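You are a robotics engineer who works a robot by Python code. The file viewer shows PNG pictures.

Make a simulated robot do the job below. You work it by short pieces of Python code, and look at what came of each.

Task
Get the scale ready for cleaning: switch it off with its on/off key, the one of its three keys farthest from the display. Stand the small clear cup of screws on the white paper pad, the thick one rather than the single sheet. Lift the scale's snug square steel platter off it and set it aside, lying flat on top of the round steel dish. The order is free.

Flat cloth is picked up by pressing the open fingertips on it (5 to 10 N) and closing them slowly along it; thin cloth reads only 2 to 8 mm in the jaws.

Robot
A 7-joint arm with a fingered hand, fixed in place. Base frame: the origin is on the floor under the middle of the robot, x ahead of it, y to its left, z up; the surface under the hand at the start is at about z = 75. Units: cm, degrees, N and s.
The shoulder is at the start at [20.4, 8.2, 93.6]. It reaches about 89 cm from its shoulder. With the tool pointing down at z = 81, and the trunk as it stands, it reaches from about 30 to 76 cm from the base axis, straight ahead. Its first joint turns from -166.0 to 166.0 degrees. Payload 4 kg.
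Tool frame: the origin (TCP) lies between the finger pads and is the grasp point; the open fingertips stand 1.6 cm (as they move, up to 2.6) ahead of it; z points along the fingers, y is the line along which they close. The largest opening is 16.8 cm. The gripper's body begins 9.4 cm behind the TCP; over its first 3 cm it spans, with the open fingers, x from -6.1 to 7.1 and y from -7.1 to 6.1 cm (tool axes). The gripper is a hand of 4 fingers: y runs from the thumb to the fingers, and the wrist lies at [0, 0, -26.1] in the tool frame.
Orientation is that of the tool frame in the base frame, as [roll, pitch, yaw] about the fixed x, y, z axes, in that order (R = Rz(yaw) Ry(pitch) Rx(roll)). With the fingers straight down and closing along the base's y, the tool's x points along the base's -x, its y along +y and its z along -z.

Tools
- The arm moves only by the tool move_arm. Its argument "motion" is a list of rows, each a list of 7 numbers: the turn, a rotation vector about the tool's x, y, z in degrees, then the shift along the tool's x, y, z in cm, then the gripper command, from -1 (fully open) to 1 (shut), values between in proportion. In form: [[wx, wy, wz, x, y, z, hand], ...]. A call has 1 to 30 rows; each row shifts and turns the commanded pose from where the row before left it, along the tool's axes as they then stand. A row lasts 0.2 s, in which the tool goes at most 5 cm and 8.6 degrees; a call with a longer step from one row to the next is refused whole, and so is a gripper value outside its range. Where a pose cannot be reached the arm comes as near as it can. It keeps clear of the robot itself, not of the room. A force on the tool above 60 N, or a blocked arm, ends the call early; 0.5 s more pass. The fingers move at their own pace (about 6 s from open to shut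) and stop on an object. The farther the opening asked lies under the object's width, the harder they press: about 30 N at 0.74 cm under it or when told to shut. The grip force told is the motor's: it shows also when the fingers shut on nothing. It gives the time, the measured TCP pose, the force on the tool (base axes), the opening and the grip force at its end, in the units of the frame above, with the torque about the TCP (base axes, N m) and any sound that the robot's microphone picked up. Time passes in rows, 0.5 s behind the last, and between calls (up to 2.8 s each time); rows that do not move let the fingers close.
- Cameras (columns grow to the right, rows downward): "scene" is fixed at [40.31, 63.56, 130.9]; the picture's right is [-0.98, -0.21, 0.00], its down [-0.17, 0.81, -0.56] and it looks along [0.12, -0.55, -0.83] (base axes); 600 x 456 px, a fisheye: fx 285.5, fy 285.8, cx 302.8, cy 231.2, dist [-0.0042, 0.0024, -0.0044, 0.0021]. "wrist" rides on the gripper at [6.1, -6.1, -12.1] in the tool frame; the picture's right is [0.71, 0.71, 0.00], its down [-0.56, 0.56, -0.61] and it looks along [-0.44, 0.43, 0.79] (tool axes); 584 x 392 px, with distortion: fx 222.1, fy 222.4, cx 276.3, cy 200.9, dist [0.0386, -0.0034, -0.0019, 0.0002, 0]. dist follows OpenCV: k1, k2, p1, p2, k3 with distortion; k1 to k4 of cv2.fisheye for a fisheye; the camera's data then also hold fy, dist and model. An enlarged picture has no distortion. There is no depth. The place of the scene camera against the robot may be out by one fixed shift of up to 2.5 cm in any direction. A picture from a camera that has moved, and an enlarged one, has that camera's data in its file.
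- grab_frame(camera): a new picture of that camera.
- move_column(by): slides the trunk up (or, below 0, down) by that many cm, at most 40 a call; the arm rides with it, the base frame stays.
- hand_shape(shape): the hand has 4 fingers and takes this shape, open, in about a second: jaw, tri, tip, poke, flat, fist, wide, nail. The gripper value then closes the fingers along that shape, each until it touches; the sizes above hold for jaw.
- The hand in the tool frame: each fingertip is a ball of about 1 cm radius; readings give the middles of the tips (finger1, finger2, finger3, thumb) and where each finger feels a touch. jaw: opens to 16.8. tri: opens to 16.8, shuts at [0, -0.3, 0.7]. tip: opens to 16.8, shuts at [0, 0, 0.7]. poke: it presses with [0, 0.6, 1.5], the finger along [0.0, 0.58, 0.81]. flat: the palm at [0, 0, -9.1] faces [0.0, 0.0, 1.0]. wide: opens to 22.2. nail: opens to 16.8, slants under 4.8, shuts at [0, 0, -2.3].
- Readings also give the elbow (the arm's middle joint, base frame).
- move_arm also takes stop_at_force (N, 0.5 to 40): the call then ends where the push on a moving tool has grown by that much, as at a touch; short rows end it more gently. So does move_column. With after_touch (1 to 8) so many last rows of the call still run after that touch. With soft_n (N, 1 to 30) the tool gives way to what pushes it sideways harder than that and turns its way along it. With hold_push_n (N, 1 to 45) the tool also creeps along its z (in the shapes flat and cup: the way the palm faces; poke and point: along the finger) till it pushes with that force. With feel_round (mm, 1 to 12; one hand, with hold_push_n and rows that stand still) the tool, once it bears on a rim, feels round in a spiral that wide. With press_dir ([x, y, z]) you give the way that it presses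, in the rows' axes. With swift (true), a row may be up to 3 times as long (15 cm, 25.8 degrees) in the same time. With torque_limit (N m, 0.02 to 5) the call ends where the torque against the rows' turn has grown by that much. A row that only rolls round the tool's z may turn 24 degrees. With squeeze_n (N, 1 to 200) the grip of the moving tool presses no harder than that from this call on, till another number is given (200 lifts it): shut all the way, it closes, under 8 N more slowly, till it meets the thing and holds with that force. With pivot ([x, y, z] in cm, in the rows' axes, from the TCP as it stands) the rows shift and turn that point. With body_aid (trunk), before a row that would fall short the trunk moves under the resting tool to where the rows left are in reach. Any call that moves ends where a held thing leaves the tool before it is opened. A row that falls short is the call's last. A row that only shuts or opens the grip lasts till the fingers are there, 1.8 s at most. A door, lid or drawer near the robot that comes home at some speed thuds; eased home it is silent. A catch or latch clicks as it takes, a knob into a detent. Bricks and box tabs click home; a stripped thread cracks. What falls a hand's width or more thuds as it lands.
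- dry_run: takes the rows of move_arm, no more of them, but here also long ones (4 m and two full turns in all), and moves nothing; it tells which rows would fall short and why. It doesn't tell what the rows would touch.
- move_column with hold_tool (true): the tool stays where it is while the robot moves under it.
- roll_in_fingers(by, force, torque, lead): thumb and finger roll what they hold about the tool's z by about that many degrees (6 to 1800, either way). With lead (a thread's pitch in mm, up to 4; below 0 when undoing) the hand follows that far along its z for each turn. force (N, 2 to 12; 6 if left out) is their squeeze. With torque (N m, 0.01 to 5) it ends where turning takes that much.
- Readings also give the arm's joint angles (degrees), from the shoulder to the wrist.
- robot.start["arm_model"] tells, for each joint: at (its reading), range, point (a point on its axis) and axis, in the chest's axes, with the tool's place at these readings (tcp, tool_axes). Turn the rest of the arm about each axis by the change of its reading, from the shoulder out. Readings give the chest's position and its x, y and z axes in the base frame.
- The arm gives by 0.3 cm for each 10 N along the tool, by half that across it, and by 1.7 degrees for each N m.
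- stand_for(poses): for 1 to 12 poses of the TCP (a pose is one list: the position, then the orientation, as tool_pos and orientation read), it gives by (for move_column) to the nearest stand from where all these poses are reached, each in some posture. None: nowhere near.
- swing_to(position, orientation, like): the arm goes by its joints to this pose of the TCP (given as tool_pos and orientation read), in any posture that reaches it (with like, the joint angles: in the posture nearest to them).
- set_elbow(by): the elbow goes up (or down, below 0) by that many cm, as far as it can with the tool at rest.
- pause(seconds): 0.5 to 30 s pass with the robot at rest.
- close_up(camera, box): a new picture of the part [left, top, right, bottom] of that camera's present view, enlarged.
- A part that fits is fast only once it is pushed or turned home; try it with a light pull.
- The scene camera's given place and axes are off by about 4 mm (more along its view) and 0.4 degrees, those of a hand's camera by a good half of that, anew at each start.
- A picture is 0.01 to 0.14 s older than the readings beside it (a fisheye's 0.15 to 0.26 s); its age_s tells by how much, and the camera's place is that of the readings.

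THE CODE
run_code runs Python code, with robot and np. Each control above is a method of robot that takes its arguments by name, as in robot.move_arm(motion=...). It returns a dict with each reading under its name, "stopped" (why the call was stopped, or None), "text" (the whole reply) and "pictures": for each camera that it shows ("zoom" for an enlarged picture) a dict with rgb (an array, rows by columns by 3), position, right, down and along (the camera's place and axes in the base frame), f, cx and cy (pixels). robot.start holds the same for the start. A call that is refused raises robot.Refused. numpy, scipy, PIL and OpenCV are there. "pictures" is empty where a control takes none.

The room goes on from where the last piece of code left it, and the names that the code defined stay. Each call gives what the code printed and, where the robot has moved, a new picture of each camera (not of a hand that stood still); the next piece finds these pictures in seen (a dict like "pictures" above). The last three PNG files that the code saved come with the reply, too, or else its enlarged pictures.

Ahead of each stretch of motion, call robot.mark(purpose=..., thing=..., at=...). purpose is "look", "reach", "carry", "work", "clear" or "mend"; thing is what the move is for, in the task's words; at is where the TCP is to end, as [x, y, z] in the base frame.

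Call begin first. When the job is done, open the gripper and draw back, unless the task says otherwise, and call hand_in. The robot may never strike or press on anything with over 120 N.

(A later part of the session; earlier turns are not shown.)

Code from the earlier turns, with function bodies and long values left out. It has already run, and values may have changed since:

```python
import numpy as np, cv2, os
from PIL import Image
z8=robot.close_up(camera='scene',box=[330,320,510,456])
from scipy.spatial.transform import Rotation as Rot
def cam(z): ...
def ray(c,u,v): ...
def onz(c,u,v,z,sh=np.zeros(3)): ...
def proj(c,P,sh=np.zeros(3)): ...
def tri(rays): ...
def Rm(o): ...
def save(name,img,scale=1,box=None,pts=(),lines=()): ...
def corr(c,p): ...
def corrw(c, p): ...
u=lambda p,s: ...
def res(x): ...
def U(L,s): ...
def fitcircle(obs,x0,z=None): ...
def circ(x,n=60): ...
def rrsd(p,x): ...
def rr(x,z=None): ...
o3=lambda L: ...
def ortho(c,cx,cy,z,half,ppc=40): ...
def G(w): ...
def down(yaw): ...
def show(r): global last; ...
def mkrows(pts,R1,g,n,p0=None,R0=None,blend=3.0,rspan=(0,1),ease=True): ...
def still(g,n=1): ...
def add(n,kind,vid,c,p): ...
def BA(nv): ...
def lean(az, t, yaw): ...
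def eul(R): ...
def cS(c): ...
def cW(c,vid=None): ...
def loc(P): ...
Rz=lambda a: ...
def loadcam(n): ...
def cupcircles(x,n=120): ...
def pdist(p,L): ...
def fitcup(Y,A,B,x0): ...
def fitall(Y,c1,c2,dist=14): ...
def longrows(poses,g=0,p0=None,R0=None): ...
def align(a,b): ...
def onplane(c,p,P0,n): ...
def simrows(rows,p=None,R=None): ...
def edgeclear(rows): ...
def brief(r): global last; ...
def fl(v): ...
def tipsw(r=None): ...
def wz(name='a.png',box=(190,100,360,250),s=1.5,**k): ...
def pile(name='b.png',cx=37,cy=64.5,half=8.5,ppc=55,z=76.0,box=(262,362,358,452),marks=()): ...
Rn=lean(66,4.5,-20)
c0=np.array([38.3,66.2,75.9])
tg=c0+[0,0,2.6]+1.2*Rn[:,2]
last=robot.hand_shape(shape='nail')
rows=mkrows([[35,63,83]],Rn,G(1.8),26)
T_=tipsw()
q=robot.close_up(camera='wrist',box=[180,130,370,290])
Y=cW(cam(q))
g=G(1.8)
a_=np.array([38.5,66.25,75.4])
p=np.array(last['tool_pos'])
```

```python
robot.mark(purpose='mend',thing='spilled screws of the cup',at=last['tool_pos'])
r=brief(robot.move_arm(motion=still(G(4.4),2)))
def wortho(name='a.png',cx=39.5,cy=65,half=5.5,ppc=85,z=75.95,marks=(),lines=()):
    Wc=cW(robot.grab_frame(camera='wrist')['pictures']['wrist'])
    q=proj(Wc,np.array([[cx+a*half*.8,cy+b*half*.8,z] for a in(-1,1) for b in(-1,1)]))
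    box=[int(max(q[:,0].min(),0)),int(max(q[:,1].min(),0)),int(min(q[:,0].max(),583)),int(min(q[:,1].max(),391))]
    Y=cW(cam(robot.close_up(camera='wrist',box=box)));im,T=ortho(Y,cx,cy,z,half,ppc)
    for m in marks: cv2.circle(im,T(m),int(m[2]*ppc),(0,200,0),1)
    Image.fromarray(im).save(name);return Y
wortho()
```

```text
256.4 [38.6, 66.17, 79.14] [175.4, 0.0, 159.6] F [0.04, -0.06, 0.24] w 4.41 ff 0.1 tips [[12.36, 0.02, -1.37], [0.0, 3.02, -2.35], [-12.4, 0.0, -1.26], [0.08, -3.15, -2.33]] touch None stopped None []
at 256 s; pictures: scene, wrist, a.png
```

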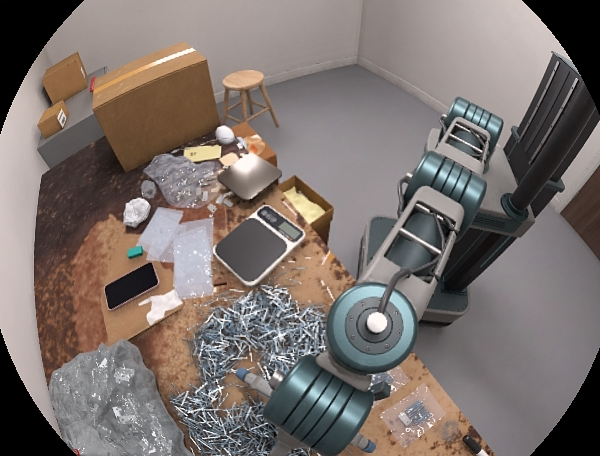

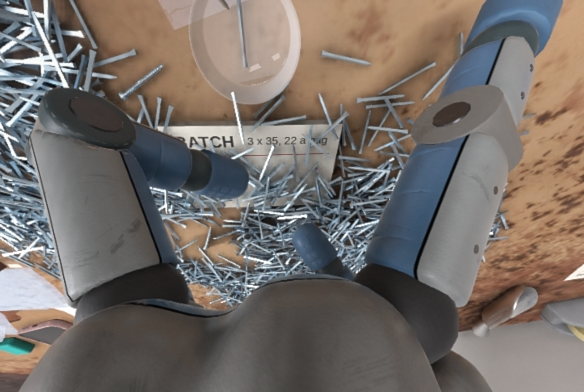

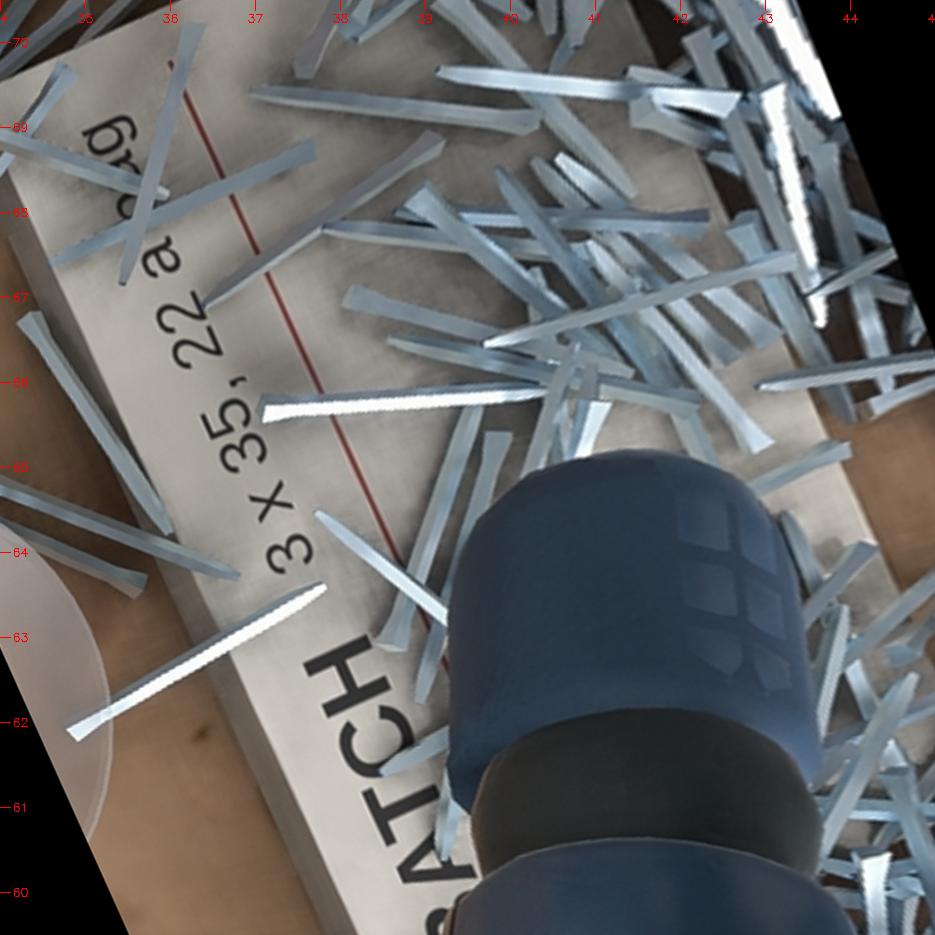

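```python
p=np.array(last['tool_pos']);Rc=lean(70,2.5,-12)
tg=np.array([32.13,61.8,77.55])
robot.mark(purpose='mend',thing='small clear cup of screws',at=fl(tg))
last=robot.move_arm(motion=mkrows([[36,64.5,83]],None,G(4.4),5))
last=robot.hand_shape(shape='jaw')
brief(robot.move_arm(motion=mkrows([tg+[0,0,4]],Rc,G(6.4),14)))
Y=wz('a.png');save('a.png',Y['rgb'],1.5,lines=[proj(Y,q) for q in cupcircles(np.array([32.13,61.83,76.1,0,0,1]))])
print([onz(cS(cam(z8)),*q,74.9) for q in [(118,262),(195,388)]])
```

```text
262.0 [32.27, 61.68, 81.53] [177.2, 0.5, 167.7] F [0.0, -0.1, 0.1] w 6.44 ff 0.1 tips [[4.22, 0.02, 0.58], [0.03, 4.08, 0.65], [-4.13, 0.0, 0.71], [0.03, -4.18, 0.58]] touch None stopped None []
[array([24.63, 64.26, 74.9 ]), array([18.73, 70.81, 74.9 ])]
at 262 s; pictures: scene, wrist, a.png
```

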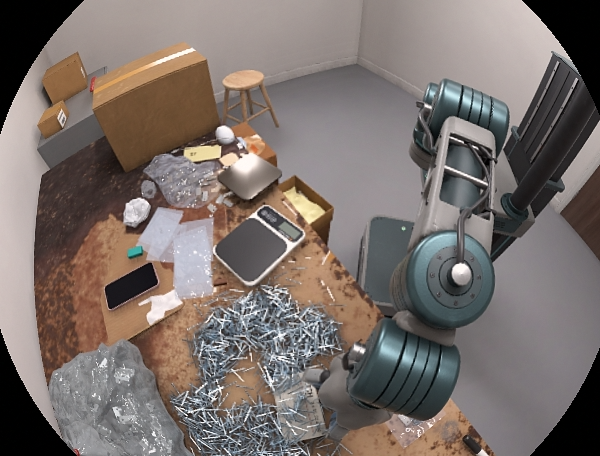

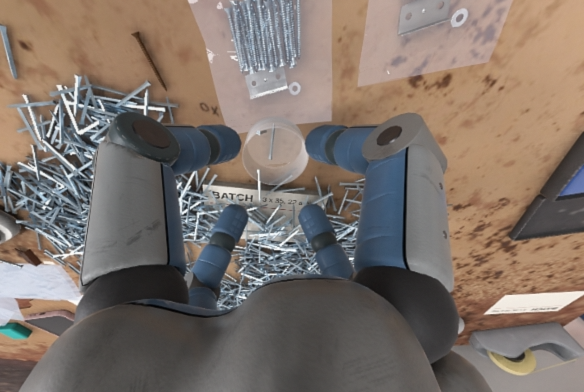

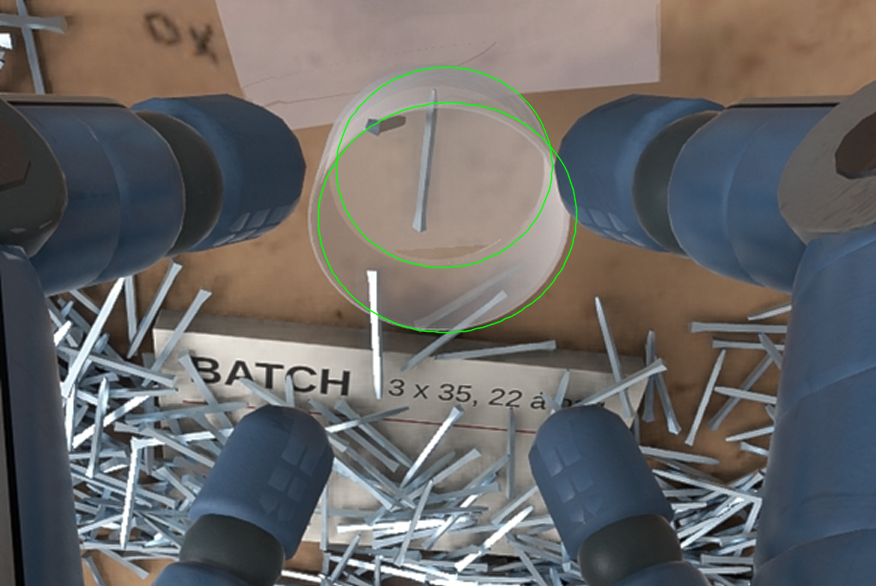

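```python
wz('a.png',box=(215,105,335,205));save('b.png',robot.grab_frame(camera='wrist')['pictures']['wrist']['rgb'],1.5)
```

```text
at 262 s; pictures: a.png, b.png
```

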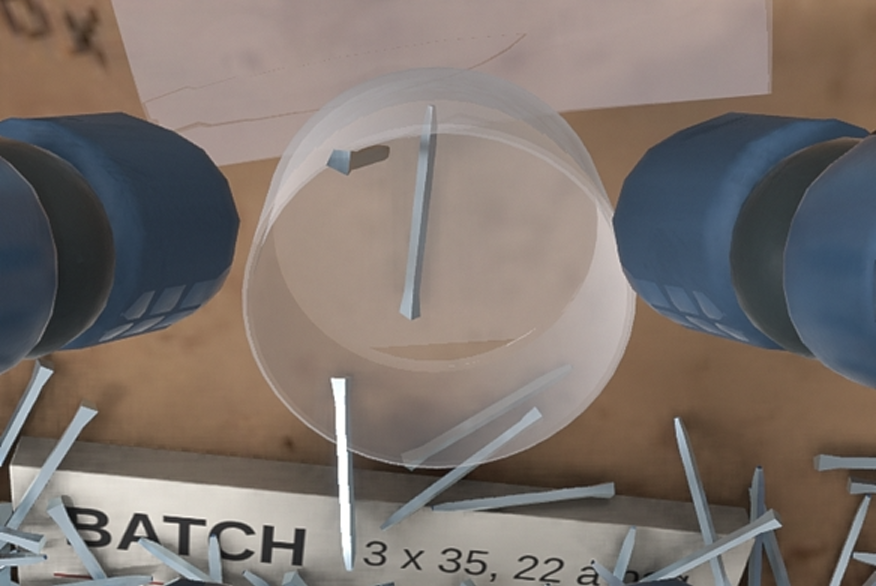

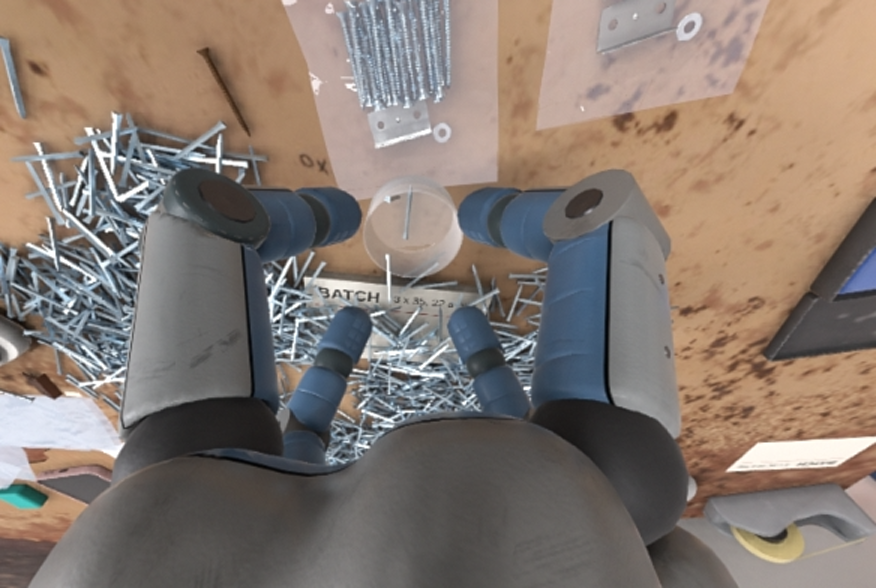

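```python
tg=np.array([32.13,61.7,77.55])
robot.mark(purpose='mend',thing='small clear cup of screws',at=fl(tg))
r=brief(robot.move_arm(motion=mkrows([tg],Rc,G(6.4),7),stop_at_force=5))
r=brief(robot.move_arm(motion=still(1,2),squeeze_n=4));assert 4.2<r['gripper_width']<5.6
p=np.array(last['tool_pos']);tg=np.array([25.0,70.0,p[2]])
rows=mkrows([p+[0,0,2.5],tg+[0,0,2.5],tg+[0,0,.5]],None,1,13,blend=1.5)
d=robot.dry_run(motion=rows);print(d['text']);assert d['text'].startswith('every')
robot.mark(purpose='mend',thing='small clear cup of screws',at=fl(tg))
brief(robot.move_arm(motion=rows));wz('a.png',s=1)
brief(robot.move_arm(motion=mkrows([tg-[0,0,.08]],None,1,4,ease=False),stop_at_force=2.5));wz('b.png',s=1.3);print(last['joint angles'])
```

```text
264.2 [32.12, 61.88, 77.53] [177.6, 0.6, 168.1] F [0.3, -0.4, 0.5] w 6.44 ff 0.1 tips [[4.22, 0.02, 0.58], [0.03, 4.08, 0.65], [-4.13, 0.0, 0.71], [0.03, -4.18, 0.58]] touch None stopped None []
265.3 [32.13, 61.87, 77.54] [177.6, 0.6, 168.1] F [0.06, 0.05, -0.08] w 5.1 ff 4.2 tips [[3.42, 0.05, 0.6], [0.0, 3.24, 0.68], [-3.4, -0.02, 0.7], [-0.02, -3.46, 0.61]] touch [[2.7, 0.16, 0.66], [0.09, 2.63, 0.59], [-2.61, -0.14, 0.59], [-0.06, -2.65, 0.61]] stopped None []
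every row is in reach
fingertips at the last pose, as now bent (base frame): [[21.5, 70.6, 77.5], [25.6, 73.1, 77.6], [28.3, 69.2, 77.4], [24.2, 66.5, 77.4]]
268.7 [25.0, 69.86, 78.14] [177.7, 0.4, 168.3] F [-0.7, 1.3, -0.7] w 5.13 ff 4.2 tips [[3.49, -0.09, 0.57], [0.0, 3.24, 0.68], [-3.4, -0.02, 0.7], [-0.02, -3.46, 0.61]] touch [[2.67, 0.13, 0.63], [0.12, 2.63, 0.62], [-2.66, -0.11, 0.57], [-0.13, -2.73, 0.54]] stopped None []
269.8 [24.93, 70.08, 77.59] [177.7, 0.4, 168.3] F [-1.5, -0.6, 2.0] w 5.15 ff 4.1 tips [[3.49, -0.09, 0.57], [0.0, 3.24, 0.68], [-3.31, 0.01, 0.78], [-0.02, -3.46, 0.61]] touch [[2.68, 0.12, 0.67], [0.13, 2.59, 0.57], [-2.59, -0.1, 0.65], [-0.07, -2.63, 0.61]] stopped None []
[-65.8, -12.2, 75.7, 23.2, 1.9, 78.7, -2.2]
at 270 s; pictures: scene, wrist, a.png, b.png
```

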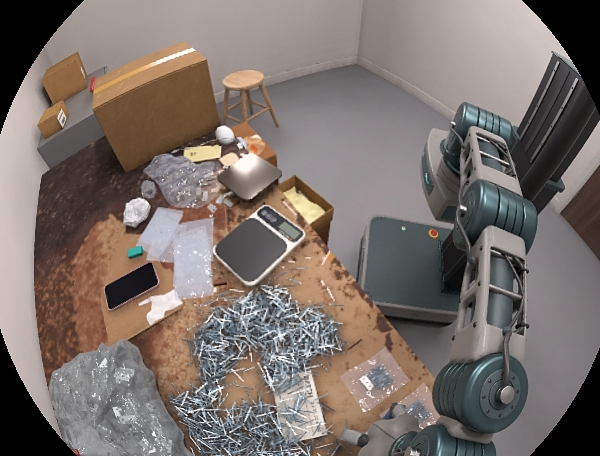

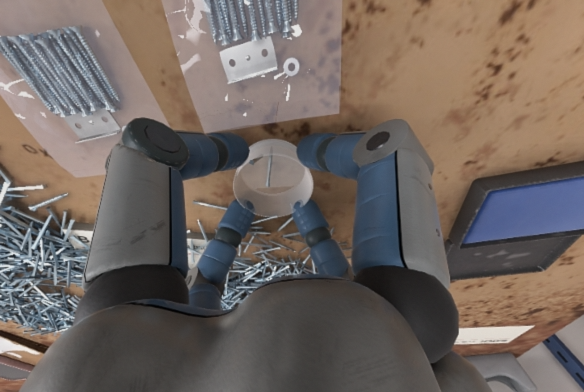

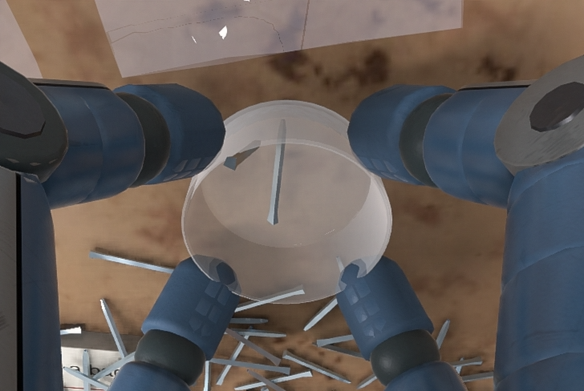

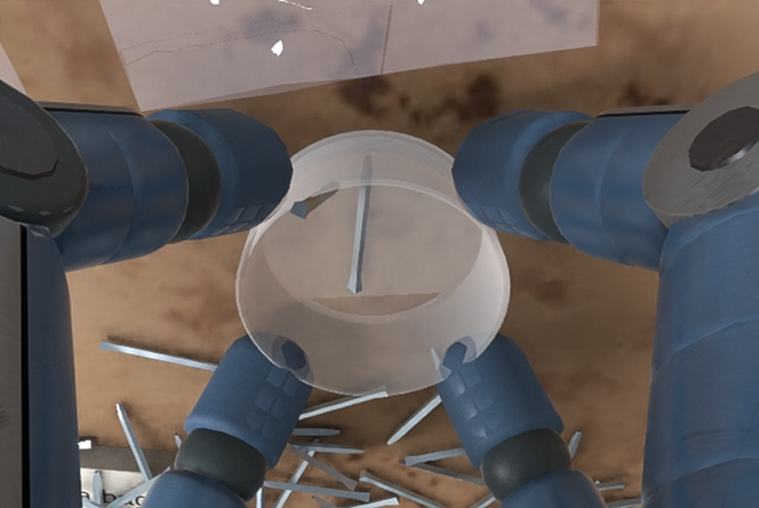

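```python
p=np.array(last['tool_pos']);CUP=np.array([p[0],p[1]-.05,77.35])
robot.mark(purpose='mend',thing='spilled screws of the cup',at=fl(p+[0,-1,4.5]))
brief(robot.move_arm(motion=still(G(6.3),1)+mkrows([p+[0,0,3],p+[0,-1,4.5]],None,G(6.3),6,blend=1)))
brief(robot.hand_shape(shape='tip'))
def pile(name='b.png',cx=39.7,cy=65.2,half=5.2,ppc=90,z=76.0,box=(268,374,330,438),marks=()):
    q=robot.close_up(camera='scene',box=list(box));im,T=ortho(cS(cam(q)),cx,cy,z,half,ppc)
    for x in range(int(cx-half)+1,int(cx+half)+1):
        for y in range(int(cy-half)+1,int(cy+half)+1): cv2.circle(im,T((x,y)),1,(255,0,0),-1)
    for m in marks: cv2.circle(im,T(m),int(m[2]*ppc),(0,200,0),1)
    Image.fromarray(im).save(name);return cS(cam(q))
def px(u_,v_): return np.array([39.7+(u_-468)/90,65.2-(v_-468)/90])
pile();
```

```text
272.5 [24.94, 68.98, 81.92] [177.7, 0.4, 168.3] F [-0.4, 0.1, 0.1] w 6.3 ff 0.0 tips [[4.09, 0.0, 0.73], [-0.04, 4.08, 0.72], [-4.04, 0.01, 0.71], [-0.03, -4.02, 0.69]] touch None stopped None []
273.4 [24.95, 68.98, 81.9] [177.7, 0.4, 168.3] F [-0.3, 0.2, 0.4] w 16.73 ff 0.0 tips [[11.85, 0.03, -0.9], [0.02, 9.06, 0.83], [-12.0, 0.01, -0.84], [-0.03, -9.22, 0.57]] touch None stopped None []
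at 273 s; pictures: scene, wrist, b.png
```

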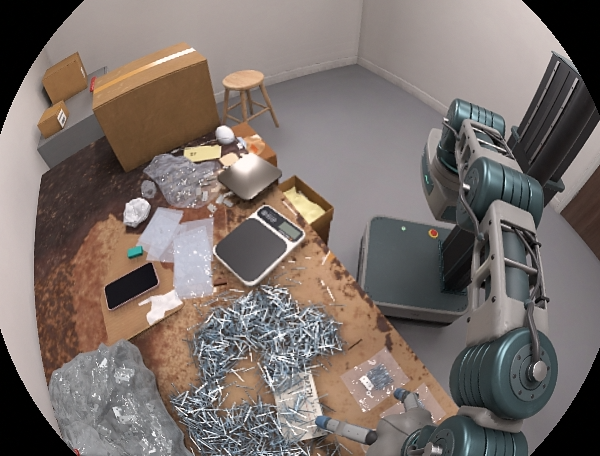

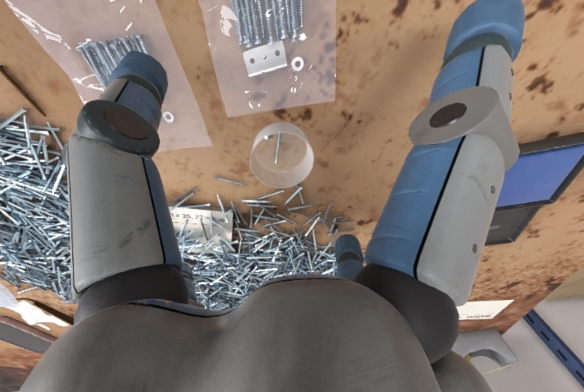

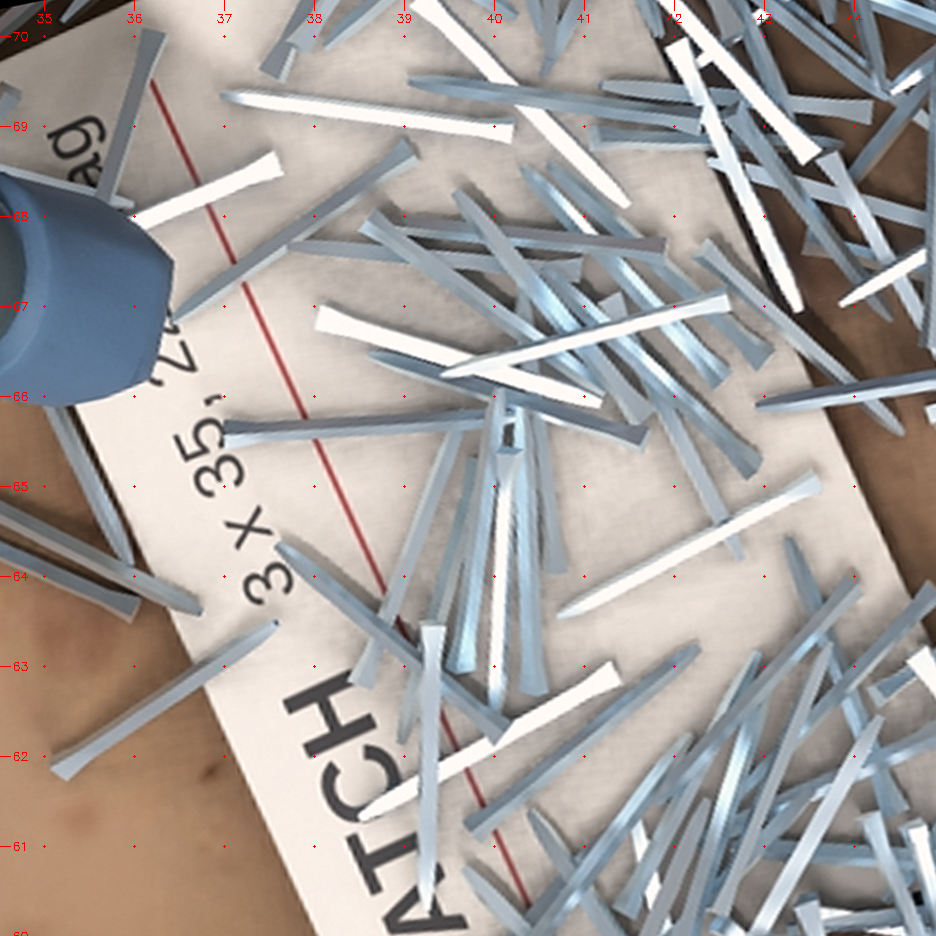

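```python
def pickR(c,ang,lz=None,lt=None):
    d=np.array(c[:2])-[6,0];r_=np.linalg.norm(d);az=np.degrees(np.arctan2(d[1],d[0]))
    t=max(0,np.degrees((r_-72.0)/27.8))
    y0=last['orientation'][2]-180;y0=(y0+180)%360-180
    yaw=min([ang-90+180*k for k in(-2,-1,0,1,2) if -125<=ang-90+180*k<=110],key=lambda y:abs(y-y0))
    return lean(az if lz is None else lz,t if lt is None else lt,yaw)
def nrows(pts,R1,v=2.6,w=5.3,lo=4):
    P=[np.array(last['tool_pos'])]+[np.array(q) for q in pts];L=sum(np.linalg.norm(a-b) for a,b in zip(P[:-1],P[1:]))
    A=np.degrees(Rot.from_matrix(Rm(last['orientation']).T@R1).magnitude()) if R1 is not None else 0
    return int(min(30,max(lo,np.ceil(L/v),np.ceil(A/w))))
def land(c,ang,w,zs=75.87,lz=None,lt=None,f=2.0,nmin=8):
    global last
    R=pickR(c,ang,lz,lt);g=G(w);tg=np.array([c[0],c[1],zs])-1.78*R[:,2];p=np.array(last['tool_pos'])
    robot.mark(purpose='mend',thing='spilled screws of the cup',at=fl(tg))
    pts=([np.array([p[0],p[1],81.0])] if p[2]<80.3 and np.linalg.norm(p[:2]-tg[:2])>6 else [])+[np.array([tg[0],tg[1],max(81.0,tg[2]+3)]),tg+[0,0,1.5]]
    rows=mkrows(pts,R,g,nrows(pts,R,v=2,w=4.6,lo=nmin),blend=1.5,rspan=(.05,.9))
    d=robot.dry_run(motion=rows)
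    if not d['text'].startswith('every'): print(d['text']);raise RuntimeError('reach')
    last=robot.move_arm(motion=rows)
    a_=tg+[0,0,.5]
    return brief(robot.move_arm(motion=mkrows([a_],R,g,3,ease=False)+mkrows([a_-[0,0,.75]],R,g,7,p0=a_,R0=R,ease=False),stop_at_force=f))
r=land([40.4,62.15],35,2.85,nmin=26);print(tipsw());wz('a.png',box=(205,115,345,235))
p=np.array(last['tool_pos'])
brief(robot.move_arm(motion=mkrows([p+[0,0,.05]],None,G(2.85),1)+still(G(.5),3),squeeze_n=2));wz('b.png',box=(205,115,345,235));
```

```text
283.9 [40.26, 61.99, 77.64] [-179.7, -0.1, 124.6] F [0.0, -0.3, 2.0] w 2.88 ff 0.0 tips [[12.26, -0.02, -1.31], [0.0, 2.29, 0.68], [-12.41, 0.01, -1.26], [0.07, -2.38, 0.64]] touch [None, [-0.13, 2.36, 1.83], None, None] stopped stopped in row 10: the force on the tool changed by as much as was asked; the commanded pose now lies on the row's line, as far along as the tool got []
[[33.29 72.07 78.97]
 [42.14 63.29 76.95]
 [47.32 51.78 78.88]
 [38.26 60.7  77.01]]
287.2 [40.26, 62.01, 77.67] [-179.6, -0.1, 124.6] F [0.52, -0.1, 0.86] w 0.89 ff 2.5 tips [[11.58, 0.04, -0.6], [0.03, 1.15, 0.51], [-11.92, 0.01, -0.8], [0.04, -1.19, 0.6]] touch None stopped None []
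at 288 s; pictures: scene, wrist, a.png, b.png
```

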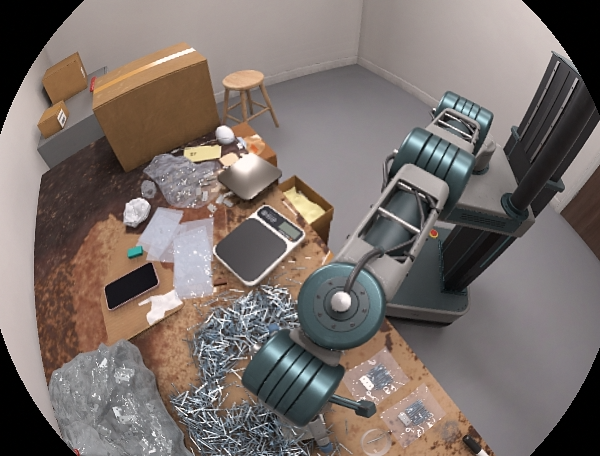

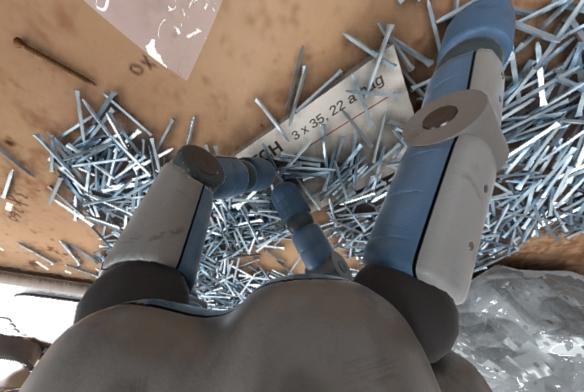

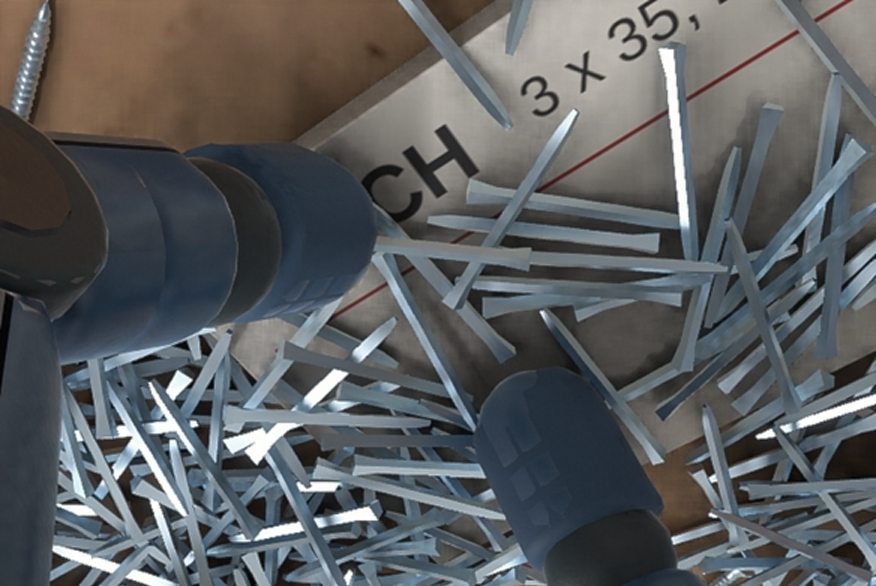

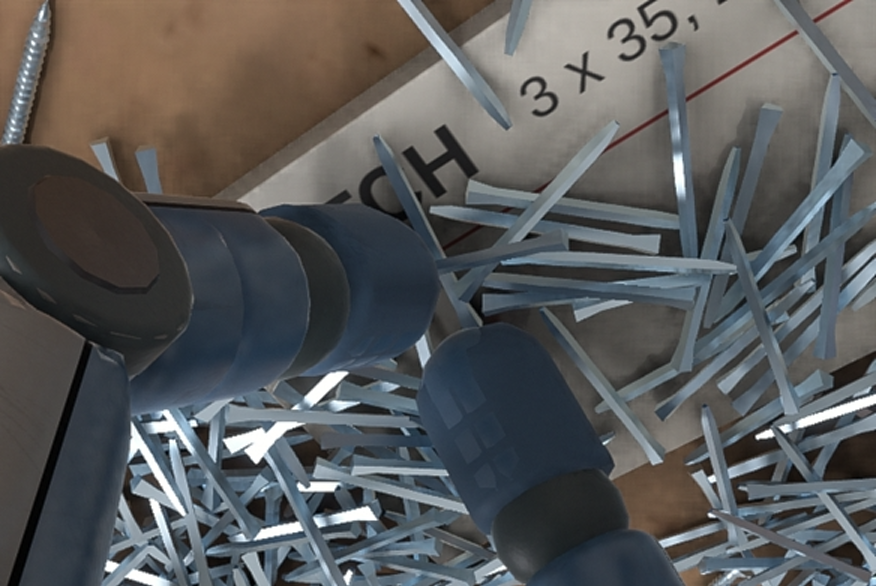

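```python
def tocup(g,h=79.7):
    global last
    p=np.array(last['tool_pos']);y0=(last['orientation'][2])%360-180
    R=lean(75,3,y0);tg=np.array([CUP[0],CUP[1],h])
    robot.mark(purpose='mend',thing='spilled screws of the cup',at=fl(tg))
    a_=p+[0,0,1.2]
    rows=mkrows([a_],None,g,3,ease=False)+mkrows([[p[0],p[1],81],[tg[0],tg[1],81],tg],R,g,12,p0=a_,blend=1.5)
    return brief(robot.move_arm(motion=rows))
def small(box=(205,115,345,235)): return cam(robot.close_up(camera='wrist',box=list(box)))['rgb']
tocup(G(.5));i1=small()
brief(robot.move_arm(motion=still(G(2.8),3)));i2=small()
save('a.png',np.hstack([i1,i2]));pile();
```

```text
291.3 [24.88, 70.11, 79.78] [177.3, -2.1, 124.8] F [0.0, -0.4, -0.3] w 0.88 ff 1.8 tips [[11.58, 0.04, -0.6], [0.01, 1.13, 0.54], [-11.92, 0.01, -0.8], [0.04, -1.19, 0.6]] touch None stopped None []
293.0 [24.89, 70.13, 79.77] [177.3, -2.1, 124.8] F [-0.13, 0.13, -0.12] w 2.82 ff 0.0 tips [[12.37, -0.04, -1.24], [0.01, 2.28, 0.68], [-12.46, 0.05, -1.31], [0.04, -2.27, 0.73]] touch None stopped None []
at 294 s; pictures: scene, wrist, a.png, b.png
```

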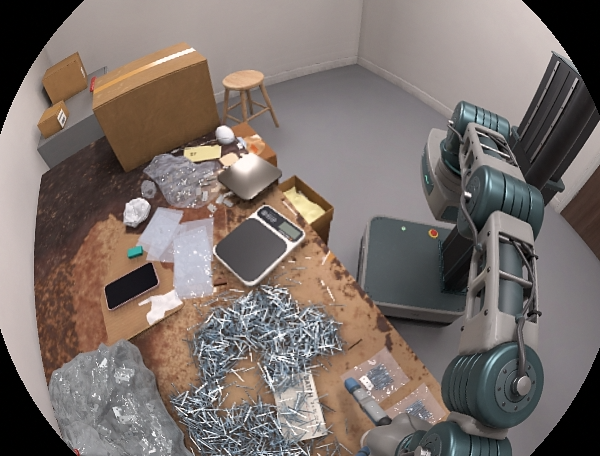

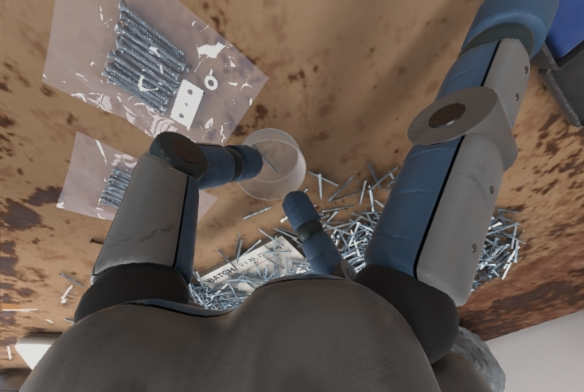

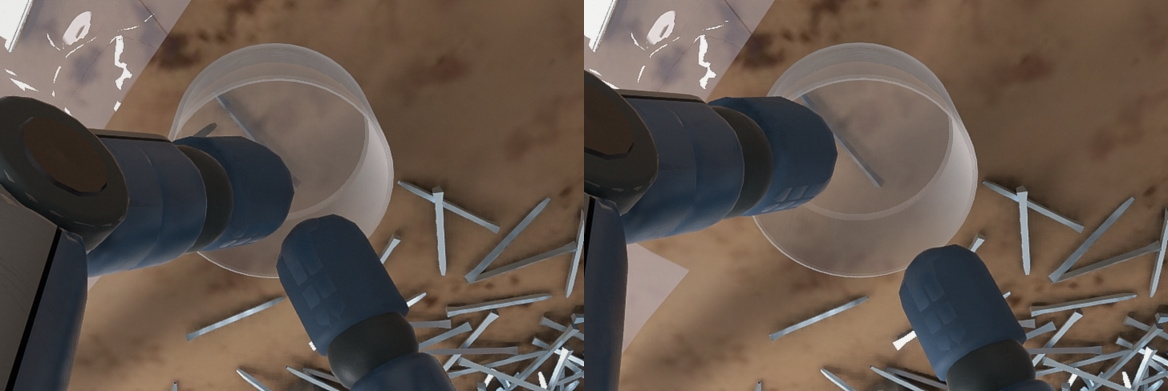

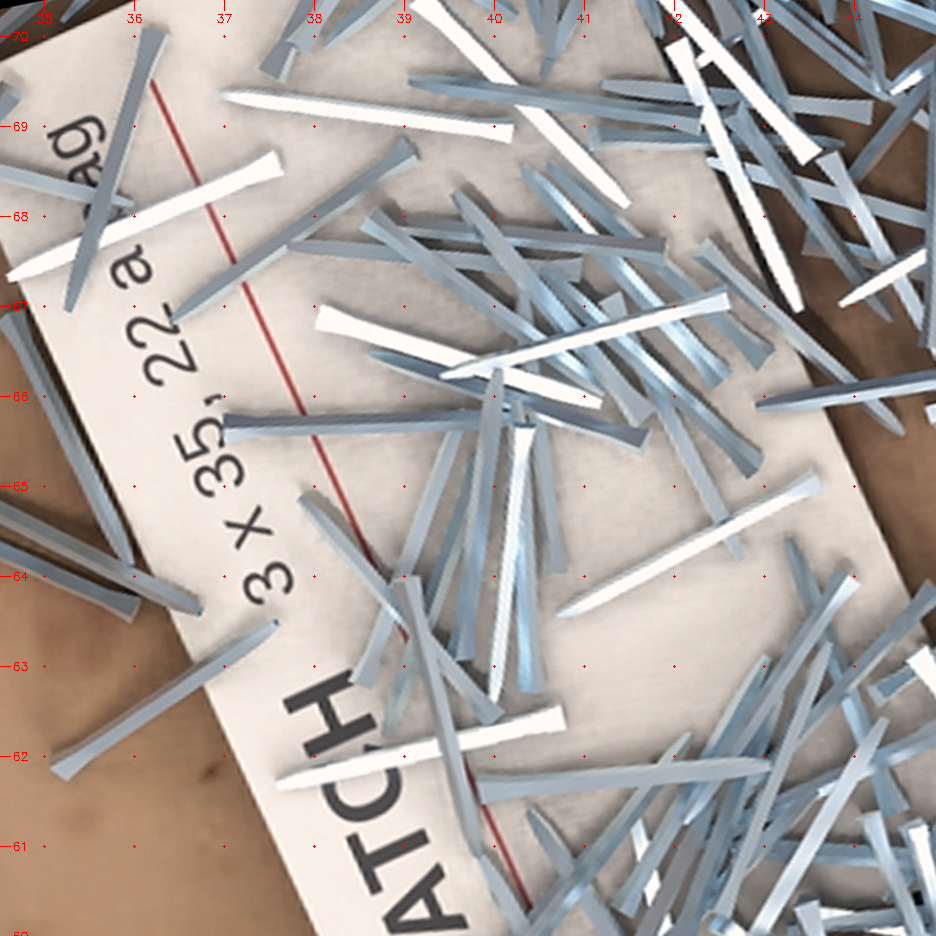

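```python
E0=np.array([39.0,57.9]);ET=np.array([np.cos(np.radians(114.5)),np.sin(np.radians(114.5))]);EN=np.array([ET[1],-ET[0]])
def pe(t,n): return E0+t*ET+n*EN
def ep(P): return np.array([(np.array(P[:2])-E0)@ET,(np.array(P[:2])-E0)@EN])
print(ep([35.91,62.35]))
r=land(pe(5.35,-1.0),114.5,1.3,zs=74.97,lz=24.5,lt=2);print([ep(t) for t in tipsw()[[1,3]]],tipsw()[:,2]);i1=small()
brief(robot.move_arm(motion=still(1,2),squeeze_n=4));i2=small()
p=np.array(last['tool_pos'])
brief(robot.move_arm(motion=mkrows([p+[0,0,3]],None,1,6)));i3=small()
save('a.png',np.hstack([i1,i2,i3]))
```

```text
[ 5.33 -0.97]
300.0 [35.87, 62.35, 77.19] [180.0, 2.3, -155.7] F [-1.3, -1.0, 1.7] w 1.14 ff 0.1 tips [[12.41, -0.11, -1.3], [0.07, 1.46, 0.7], [-12.45, -0.06, -1.13], [-0.03, -1.59, 0.67]] touch None stopped stopped in row 6: the force on the tool changed by as much as was asked; the commanded pose now lies on the row's line, as far along as the tool got []
[array([ 6.81, -1.04]), array([ 3.76, -0.95])] [77.99 76.49 78.82 76.52]
301.5 [35.87, 62.37, 77.2] [-179.9, 2.3, -155.8] F [-0.44, 0.06, 0.88] w 0.0 ff 3.8 tips [[12.34, 0.0, -1.16], [0.0, 0.78, 0.9], [-12.31, -0.02, -1.23], [0.07, -0.43, 0.83]] touch None stopped None []
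303.6 [35.87, 62.22, 80.37] [-179.9, 2.3, -155.8] F [0.2, -0.1, -0.1] w 0.0 ff 3.3 tips [[12.25, 0.01, -1.14], [0.04, 0.84, 0.75], [-12.19, -0.02, -1.02], [-0.01, -0.72, 0.71]] touch None stopped None []
at 304 s; pictures: scene, wrist, a.png
```

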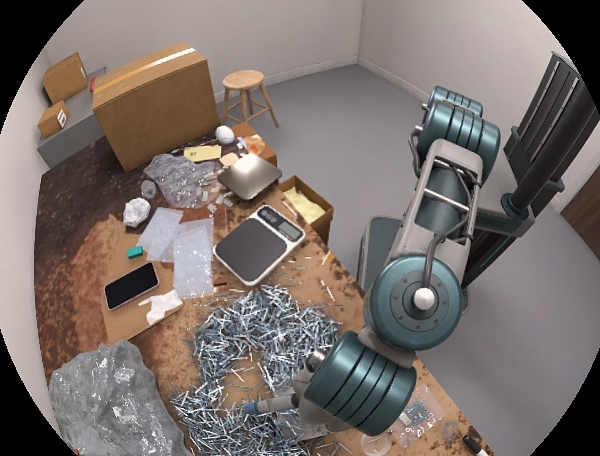

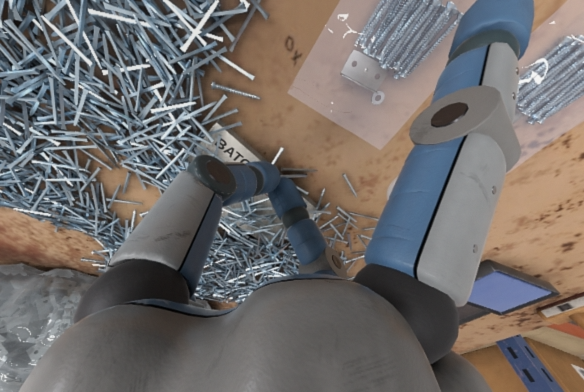

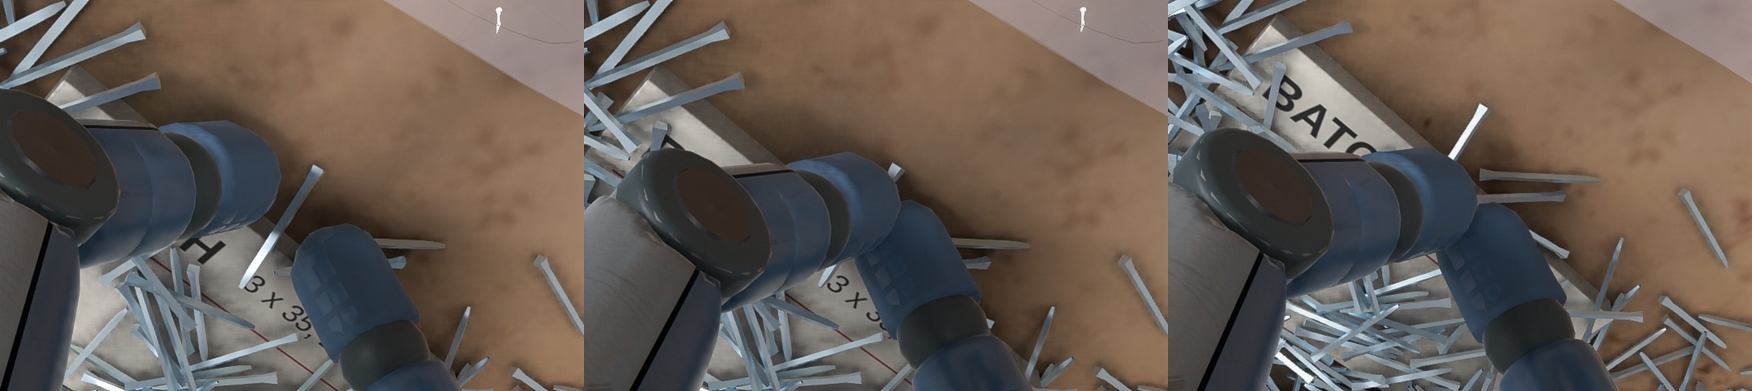

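```python
def jland(c,yaw,w,z,f=6,nmin=8,extra=0):
    global last
    d=np.array(c[:2])-[6,0];az=np.degrees(np.arctan2(d[1],d[0]));t=max(0,np.degrees((np.linalg.norm(d)-72.0)/27.8))
    R=lean(az,t,yaw);g=G(w);tg=np.array([c[0],c[1],z])-[1.2*R[0,2],1.2*R[1,2],0];p=np.array(last['tool_pos'])
    robot.mark(purpose='mend',thing='spilled screws of the cup',at=fl(tg))
    pts=([np.array([p[0],p[1],81.5])] if p[2]<80.3 and np.linalg.norm(p[:2]-tg[:2])>6 else [])+[np.array([tg[0],tg[1],81.5]),tg+[0,0,2]]
    rows=mkrows(pts,R,g,nrows(pts,R,v=2,w=4.6,lo=nmin),blend=1.5,rspan=(.05,.9))
    dd=robot.dry_run(motion=rows)
    if not dd['text'].startswith('every'): print(dd['text']);raise RuntimeError('reach')
    last=robot.move_arm(motion=rows)
    return brief(robot.move_arm(motion=mkrows([tg],R,g,7,ease=False),stop_at_force=f))
robot.mark(purpose='mend',thing='spilled screws of the cup',at=[41.2,63.6,78])
last=robot.move_arm(motion=mkrows([[38,62.8,82]],None,1,3))
last=robot.hand_shape(shape='jaw')
jland([41.2,63.6],15,8.0,77.95,nmin=14);print(tipsw());i1=small((170,90,380,260))
p=np.array(last['tool_pos'])
brief(robot.move_arm(motion=mkrows([p-[0,0,.5]],None,1,16,ease=False)+still(1,2),squeeze_n=6));print(tipsw());i2=small((170,90,380,260))
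p=np.array(last['tool_pos'])
brief(robot.move_arm(motion=mkrows([[p[0],p[1],82.5]],None,1,8)+still(1,2)));i3=small((170,90,380,260))
save('a.png',np.hstack([i1,i2,i3]))
```

```text
would fall short: row 9 (row 9: the arm can't take that pose from this posture; short by 0.4 cm and 1.0 degrees; the last pose is in reach with the trunk moved by 5.0 cm; with body_aid the robot looks for a place from which the rows are in reach)
fingertips at the last pose, as now bent (base frame): [[32.2, 61.2, 79.2], [38.8, 72.7, 79.4], [50.3, 66.0, 79.4], [43.7, 54.5, 79.0]]
Traceback (most recent call last):
  File "code70", line 16, in <module>
    jland([41.2,63.6],15,8.0,77.95,nmin=14);print(tipsw());i1=small((170,90,380,260))
    ~~~~~^^^^^^^^^^^^^^^^^^^^^^^^^^^^^^^^^^
  File "code70", line 10, in jland
    if not dd['text'].startswith('every'): print(dd['text']);raise RuntimeError('reach')
                                                             ^^^^^^^^^^^^^^^^^^^^^^^^^^^
RuntimeError: reach
at 307 s; pictures: scene, wrist
```

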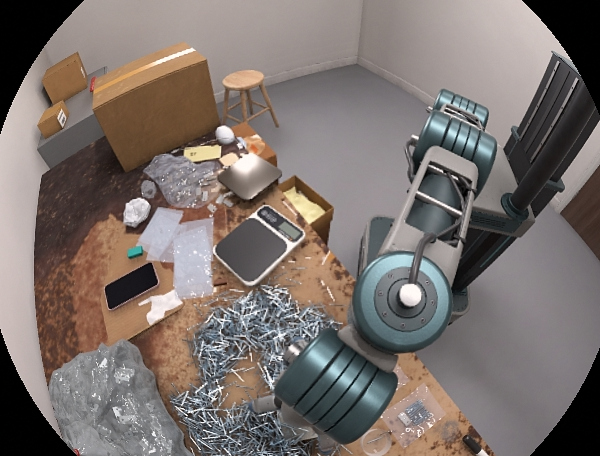

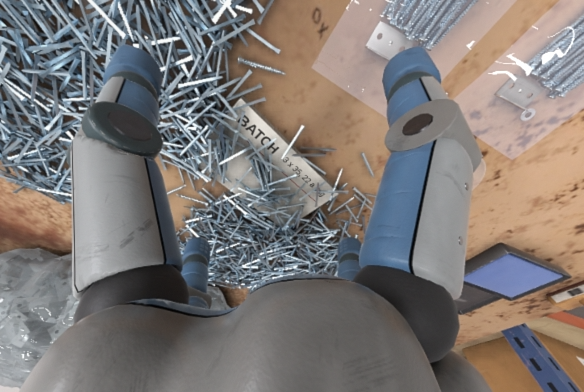

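```python
def leanat(c,yaw,r0=71.1):
    d=np.array(c[:2])-[6,0];return lean(np.degrees(np.arctan2(d[1],d[0])),max(0,np.degrees((np.linalg.norm(d)-r0)/27.8)),yaw)
def jland(c,yaw,w,z,f=6,nmin=8):
    global last
    R=leanat(c,yaw);g=G(w);tg=np.array([c[0],c[1],z])-[1.2*R[0,2],1.2*R[1,2],0];p=np.array(last['tool_pos'])
    robot.mark(purpose='mend',thing='spilled screws of the cup',at=fl(tg))
    pts=([np.array([p[0],p[1],81.])] if p[2]<79.5 and np.linalg.norm(p[:2]-tg[:2])>2 else [])+[np.array([tg[0],tg[1],81.]),tg+[0,0,2]]
    rows=mkrows(pts,R,g,nrows(pts,R,v=2,w=4.2,lo=nmin),blend=1.5,rspan=(0,.75))
    dd=robot.dry_run(motion=rows)
    if not dd['text'].startswith('every'): print(dd['text']);raise RuntimeError('reach')
    last=robot.move_arm(motion=rows)
    return brief(robot.move_arm(motion=mkrows([tg],R,g,7,ease=False),stop_at_force=f))
jland([41.2,63.6],15,8.0,77.95,nmin=14);print(tipsw());i1=small((170,90,380,260))
p=np.array(last['tool_pos'])
brief(robot.move_arm(motion=still(1,4)+mkrows([p-[0,0,.55]],None,1,14,ease=False)+still(1,2),squeeze_n=6));print(tipsw());i2=small((170,90,380,260))
p=np.array(last['tool_pos'])
brief(robot.move_arm(motion=mkrows([[p[0],p[1],82]],None,1,8)+still(1,2)));i3=small((170,90,380,260))
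save('a.png',np.hstack([i1,i2,i3]))
```

```text
312.2 [41.05, 63.43, 77.93] [177.5, 2.1, -164.8] F [0.5, -0.1, 0.9] w 8.06 ff 0.1 tips [[4.88, -0.02, 0.7], [0.03, 4.89, 0.62], [-4.92, -0.02, 0.74], [-0.01, -4.99, 0.72]] touch None stopped None []
[[36.37 62.17 77.05]
 [39.75 68.17 77.52]
 [45.82 64.74 77.37]
 [42.39 58.66 76.99]]
321.1 [41.04, 63.62, 78.12] [177.1, 2.3, -164.9] F [1.54, -0.9, 14.48] w 0.0 ff 5.9 tips [[1.2, -0.07, 0.64], [0.01, 1.06, 0.57], [-0.82, -0.03, 0.86], [0.05, -0.97, 0.88]] touch None stopped None []
[[39.92 63.28 77.43]
 [40.77 64.67 77.6 ]
 [41.86 63.86 77.29]
 [41.27 62.72 77.19]]
323.6 [41.06, 63.47, 81.31] [177.5, 2.0, -164.8] F [0.07, -0.31, 2.55] w 0.0 ff 5.9 tips [[1.2, -0.07, 0.64], [0.01, 1.06, 0.57], [-0.82, -0.03, 0.86], [0.05, -0.97, 0.88]] touch None stopped None []
at 324 s; pictures: scene, wrist, a.png
```

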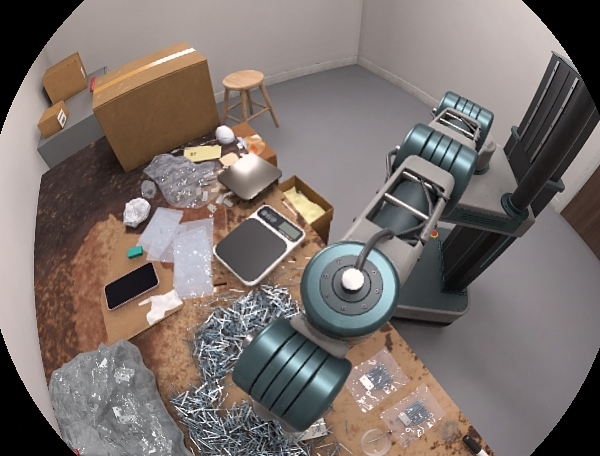

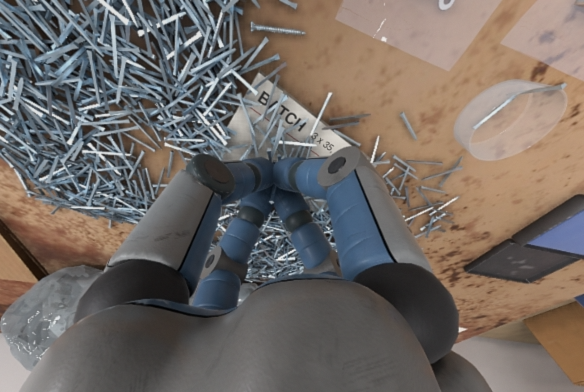

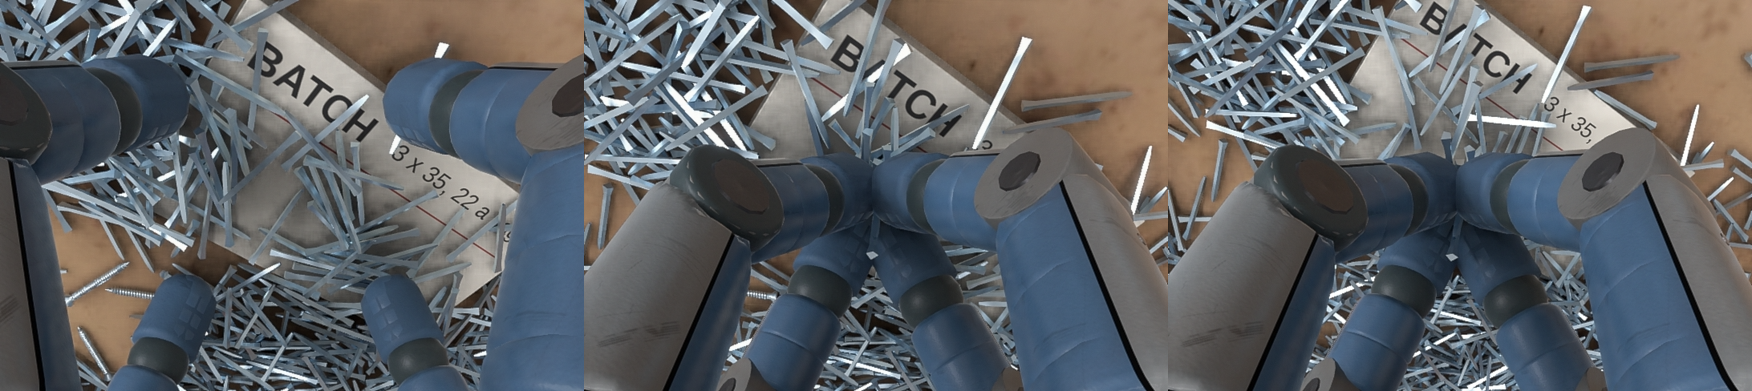

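```python
def tocup(g=1,h=79.9,w=2.6):
    global last
    p=np.array(last['tool_pos']);y0=(last['orientation'][2])%360-180
    R=lean(75,3.5,y0);tg=np.array([CUP[0],CUP[1],h])
    robot.mark(purpose='mend',thing='spilled screws of the cup',at=fl(tg))
    pts=([[p[0],p[1],81.5]] if p[2]<80.5 else [])+[[tg[0],tg[1],81.5],tg]
    brief(robot.move_arm(motion=mkrows(pts,R,g,14,blend=1.5)));i1=small()
    brief(robot.move_arm(motion=still(G(w),6)));i2=small()
    return np.hstack([i1,i2])
save('a.png',tocup());pile(cx=40.5,cy=64,half=6.5,ppc=70,box=(258,362,332,440));
```

```text
327.4 [24.98, 70.15, 79.93] [176.8, 2.1, -165.4] F [0.3, 0.0, 1.8] w 0.0 ff 6.3 tips [[1.2, -0.07, 0.64], [0.01, 1.06, 0.57], [-0.82, -0.03, 0.86], [0.05, -0.97, 0.88]] touch None stopped None []
329.7 [24.98, 70.16, 79.89] [176.8, 2.1, -165.4] F [-0.03, -0.02, 0.42] w 2.66 ff 0.0 tips [[2.28, -0.03, 0.64], [0.06, 2.22, 0.75], [-2.18, 0.06, 0.72], [0.02, -2.27, 0.6]] touch None stopped None []
at 331 s; pictures: scene, wrist, a.png, b.png
```

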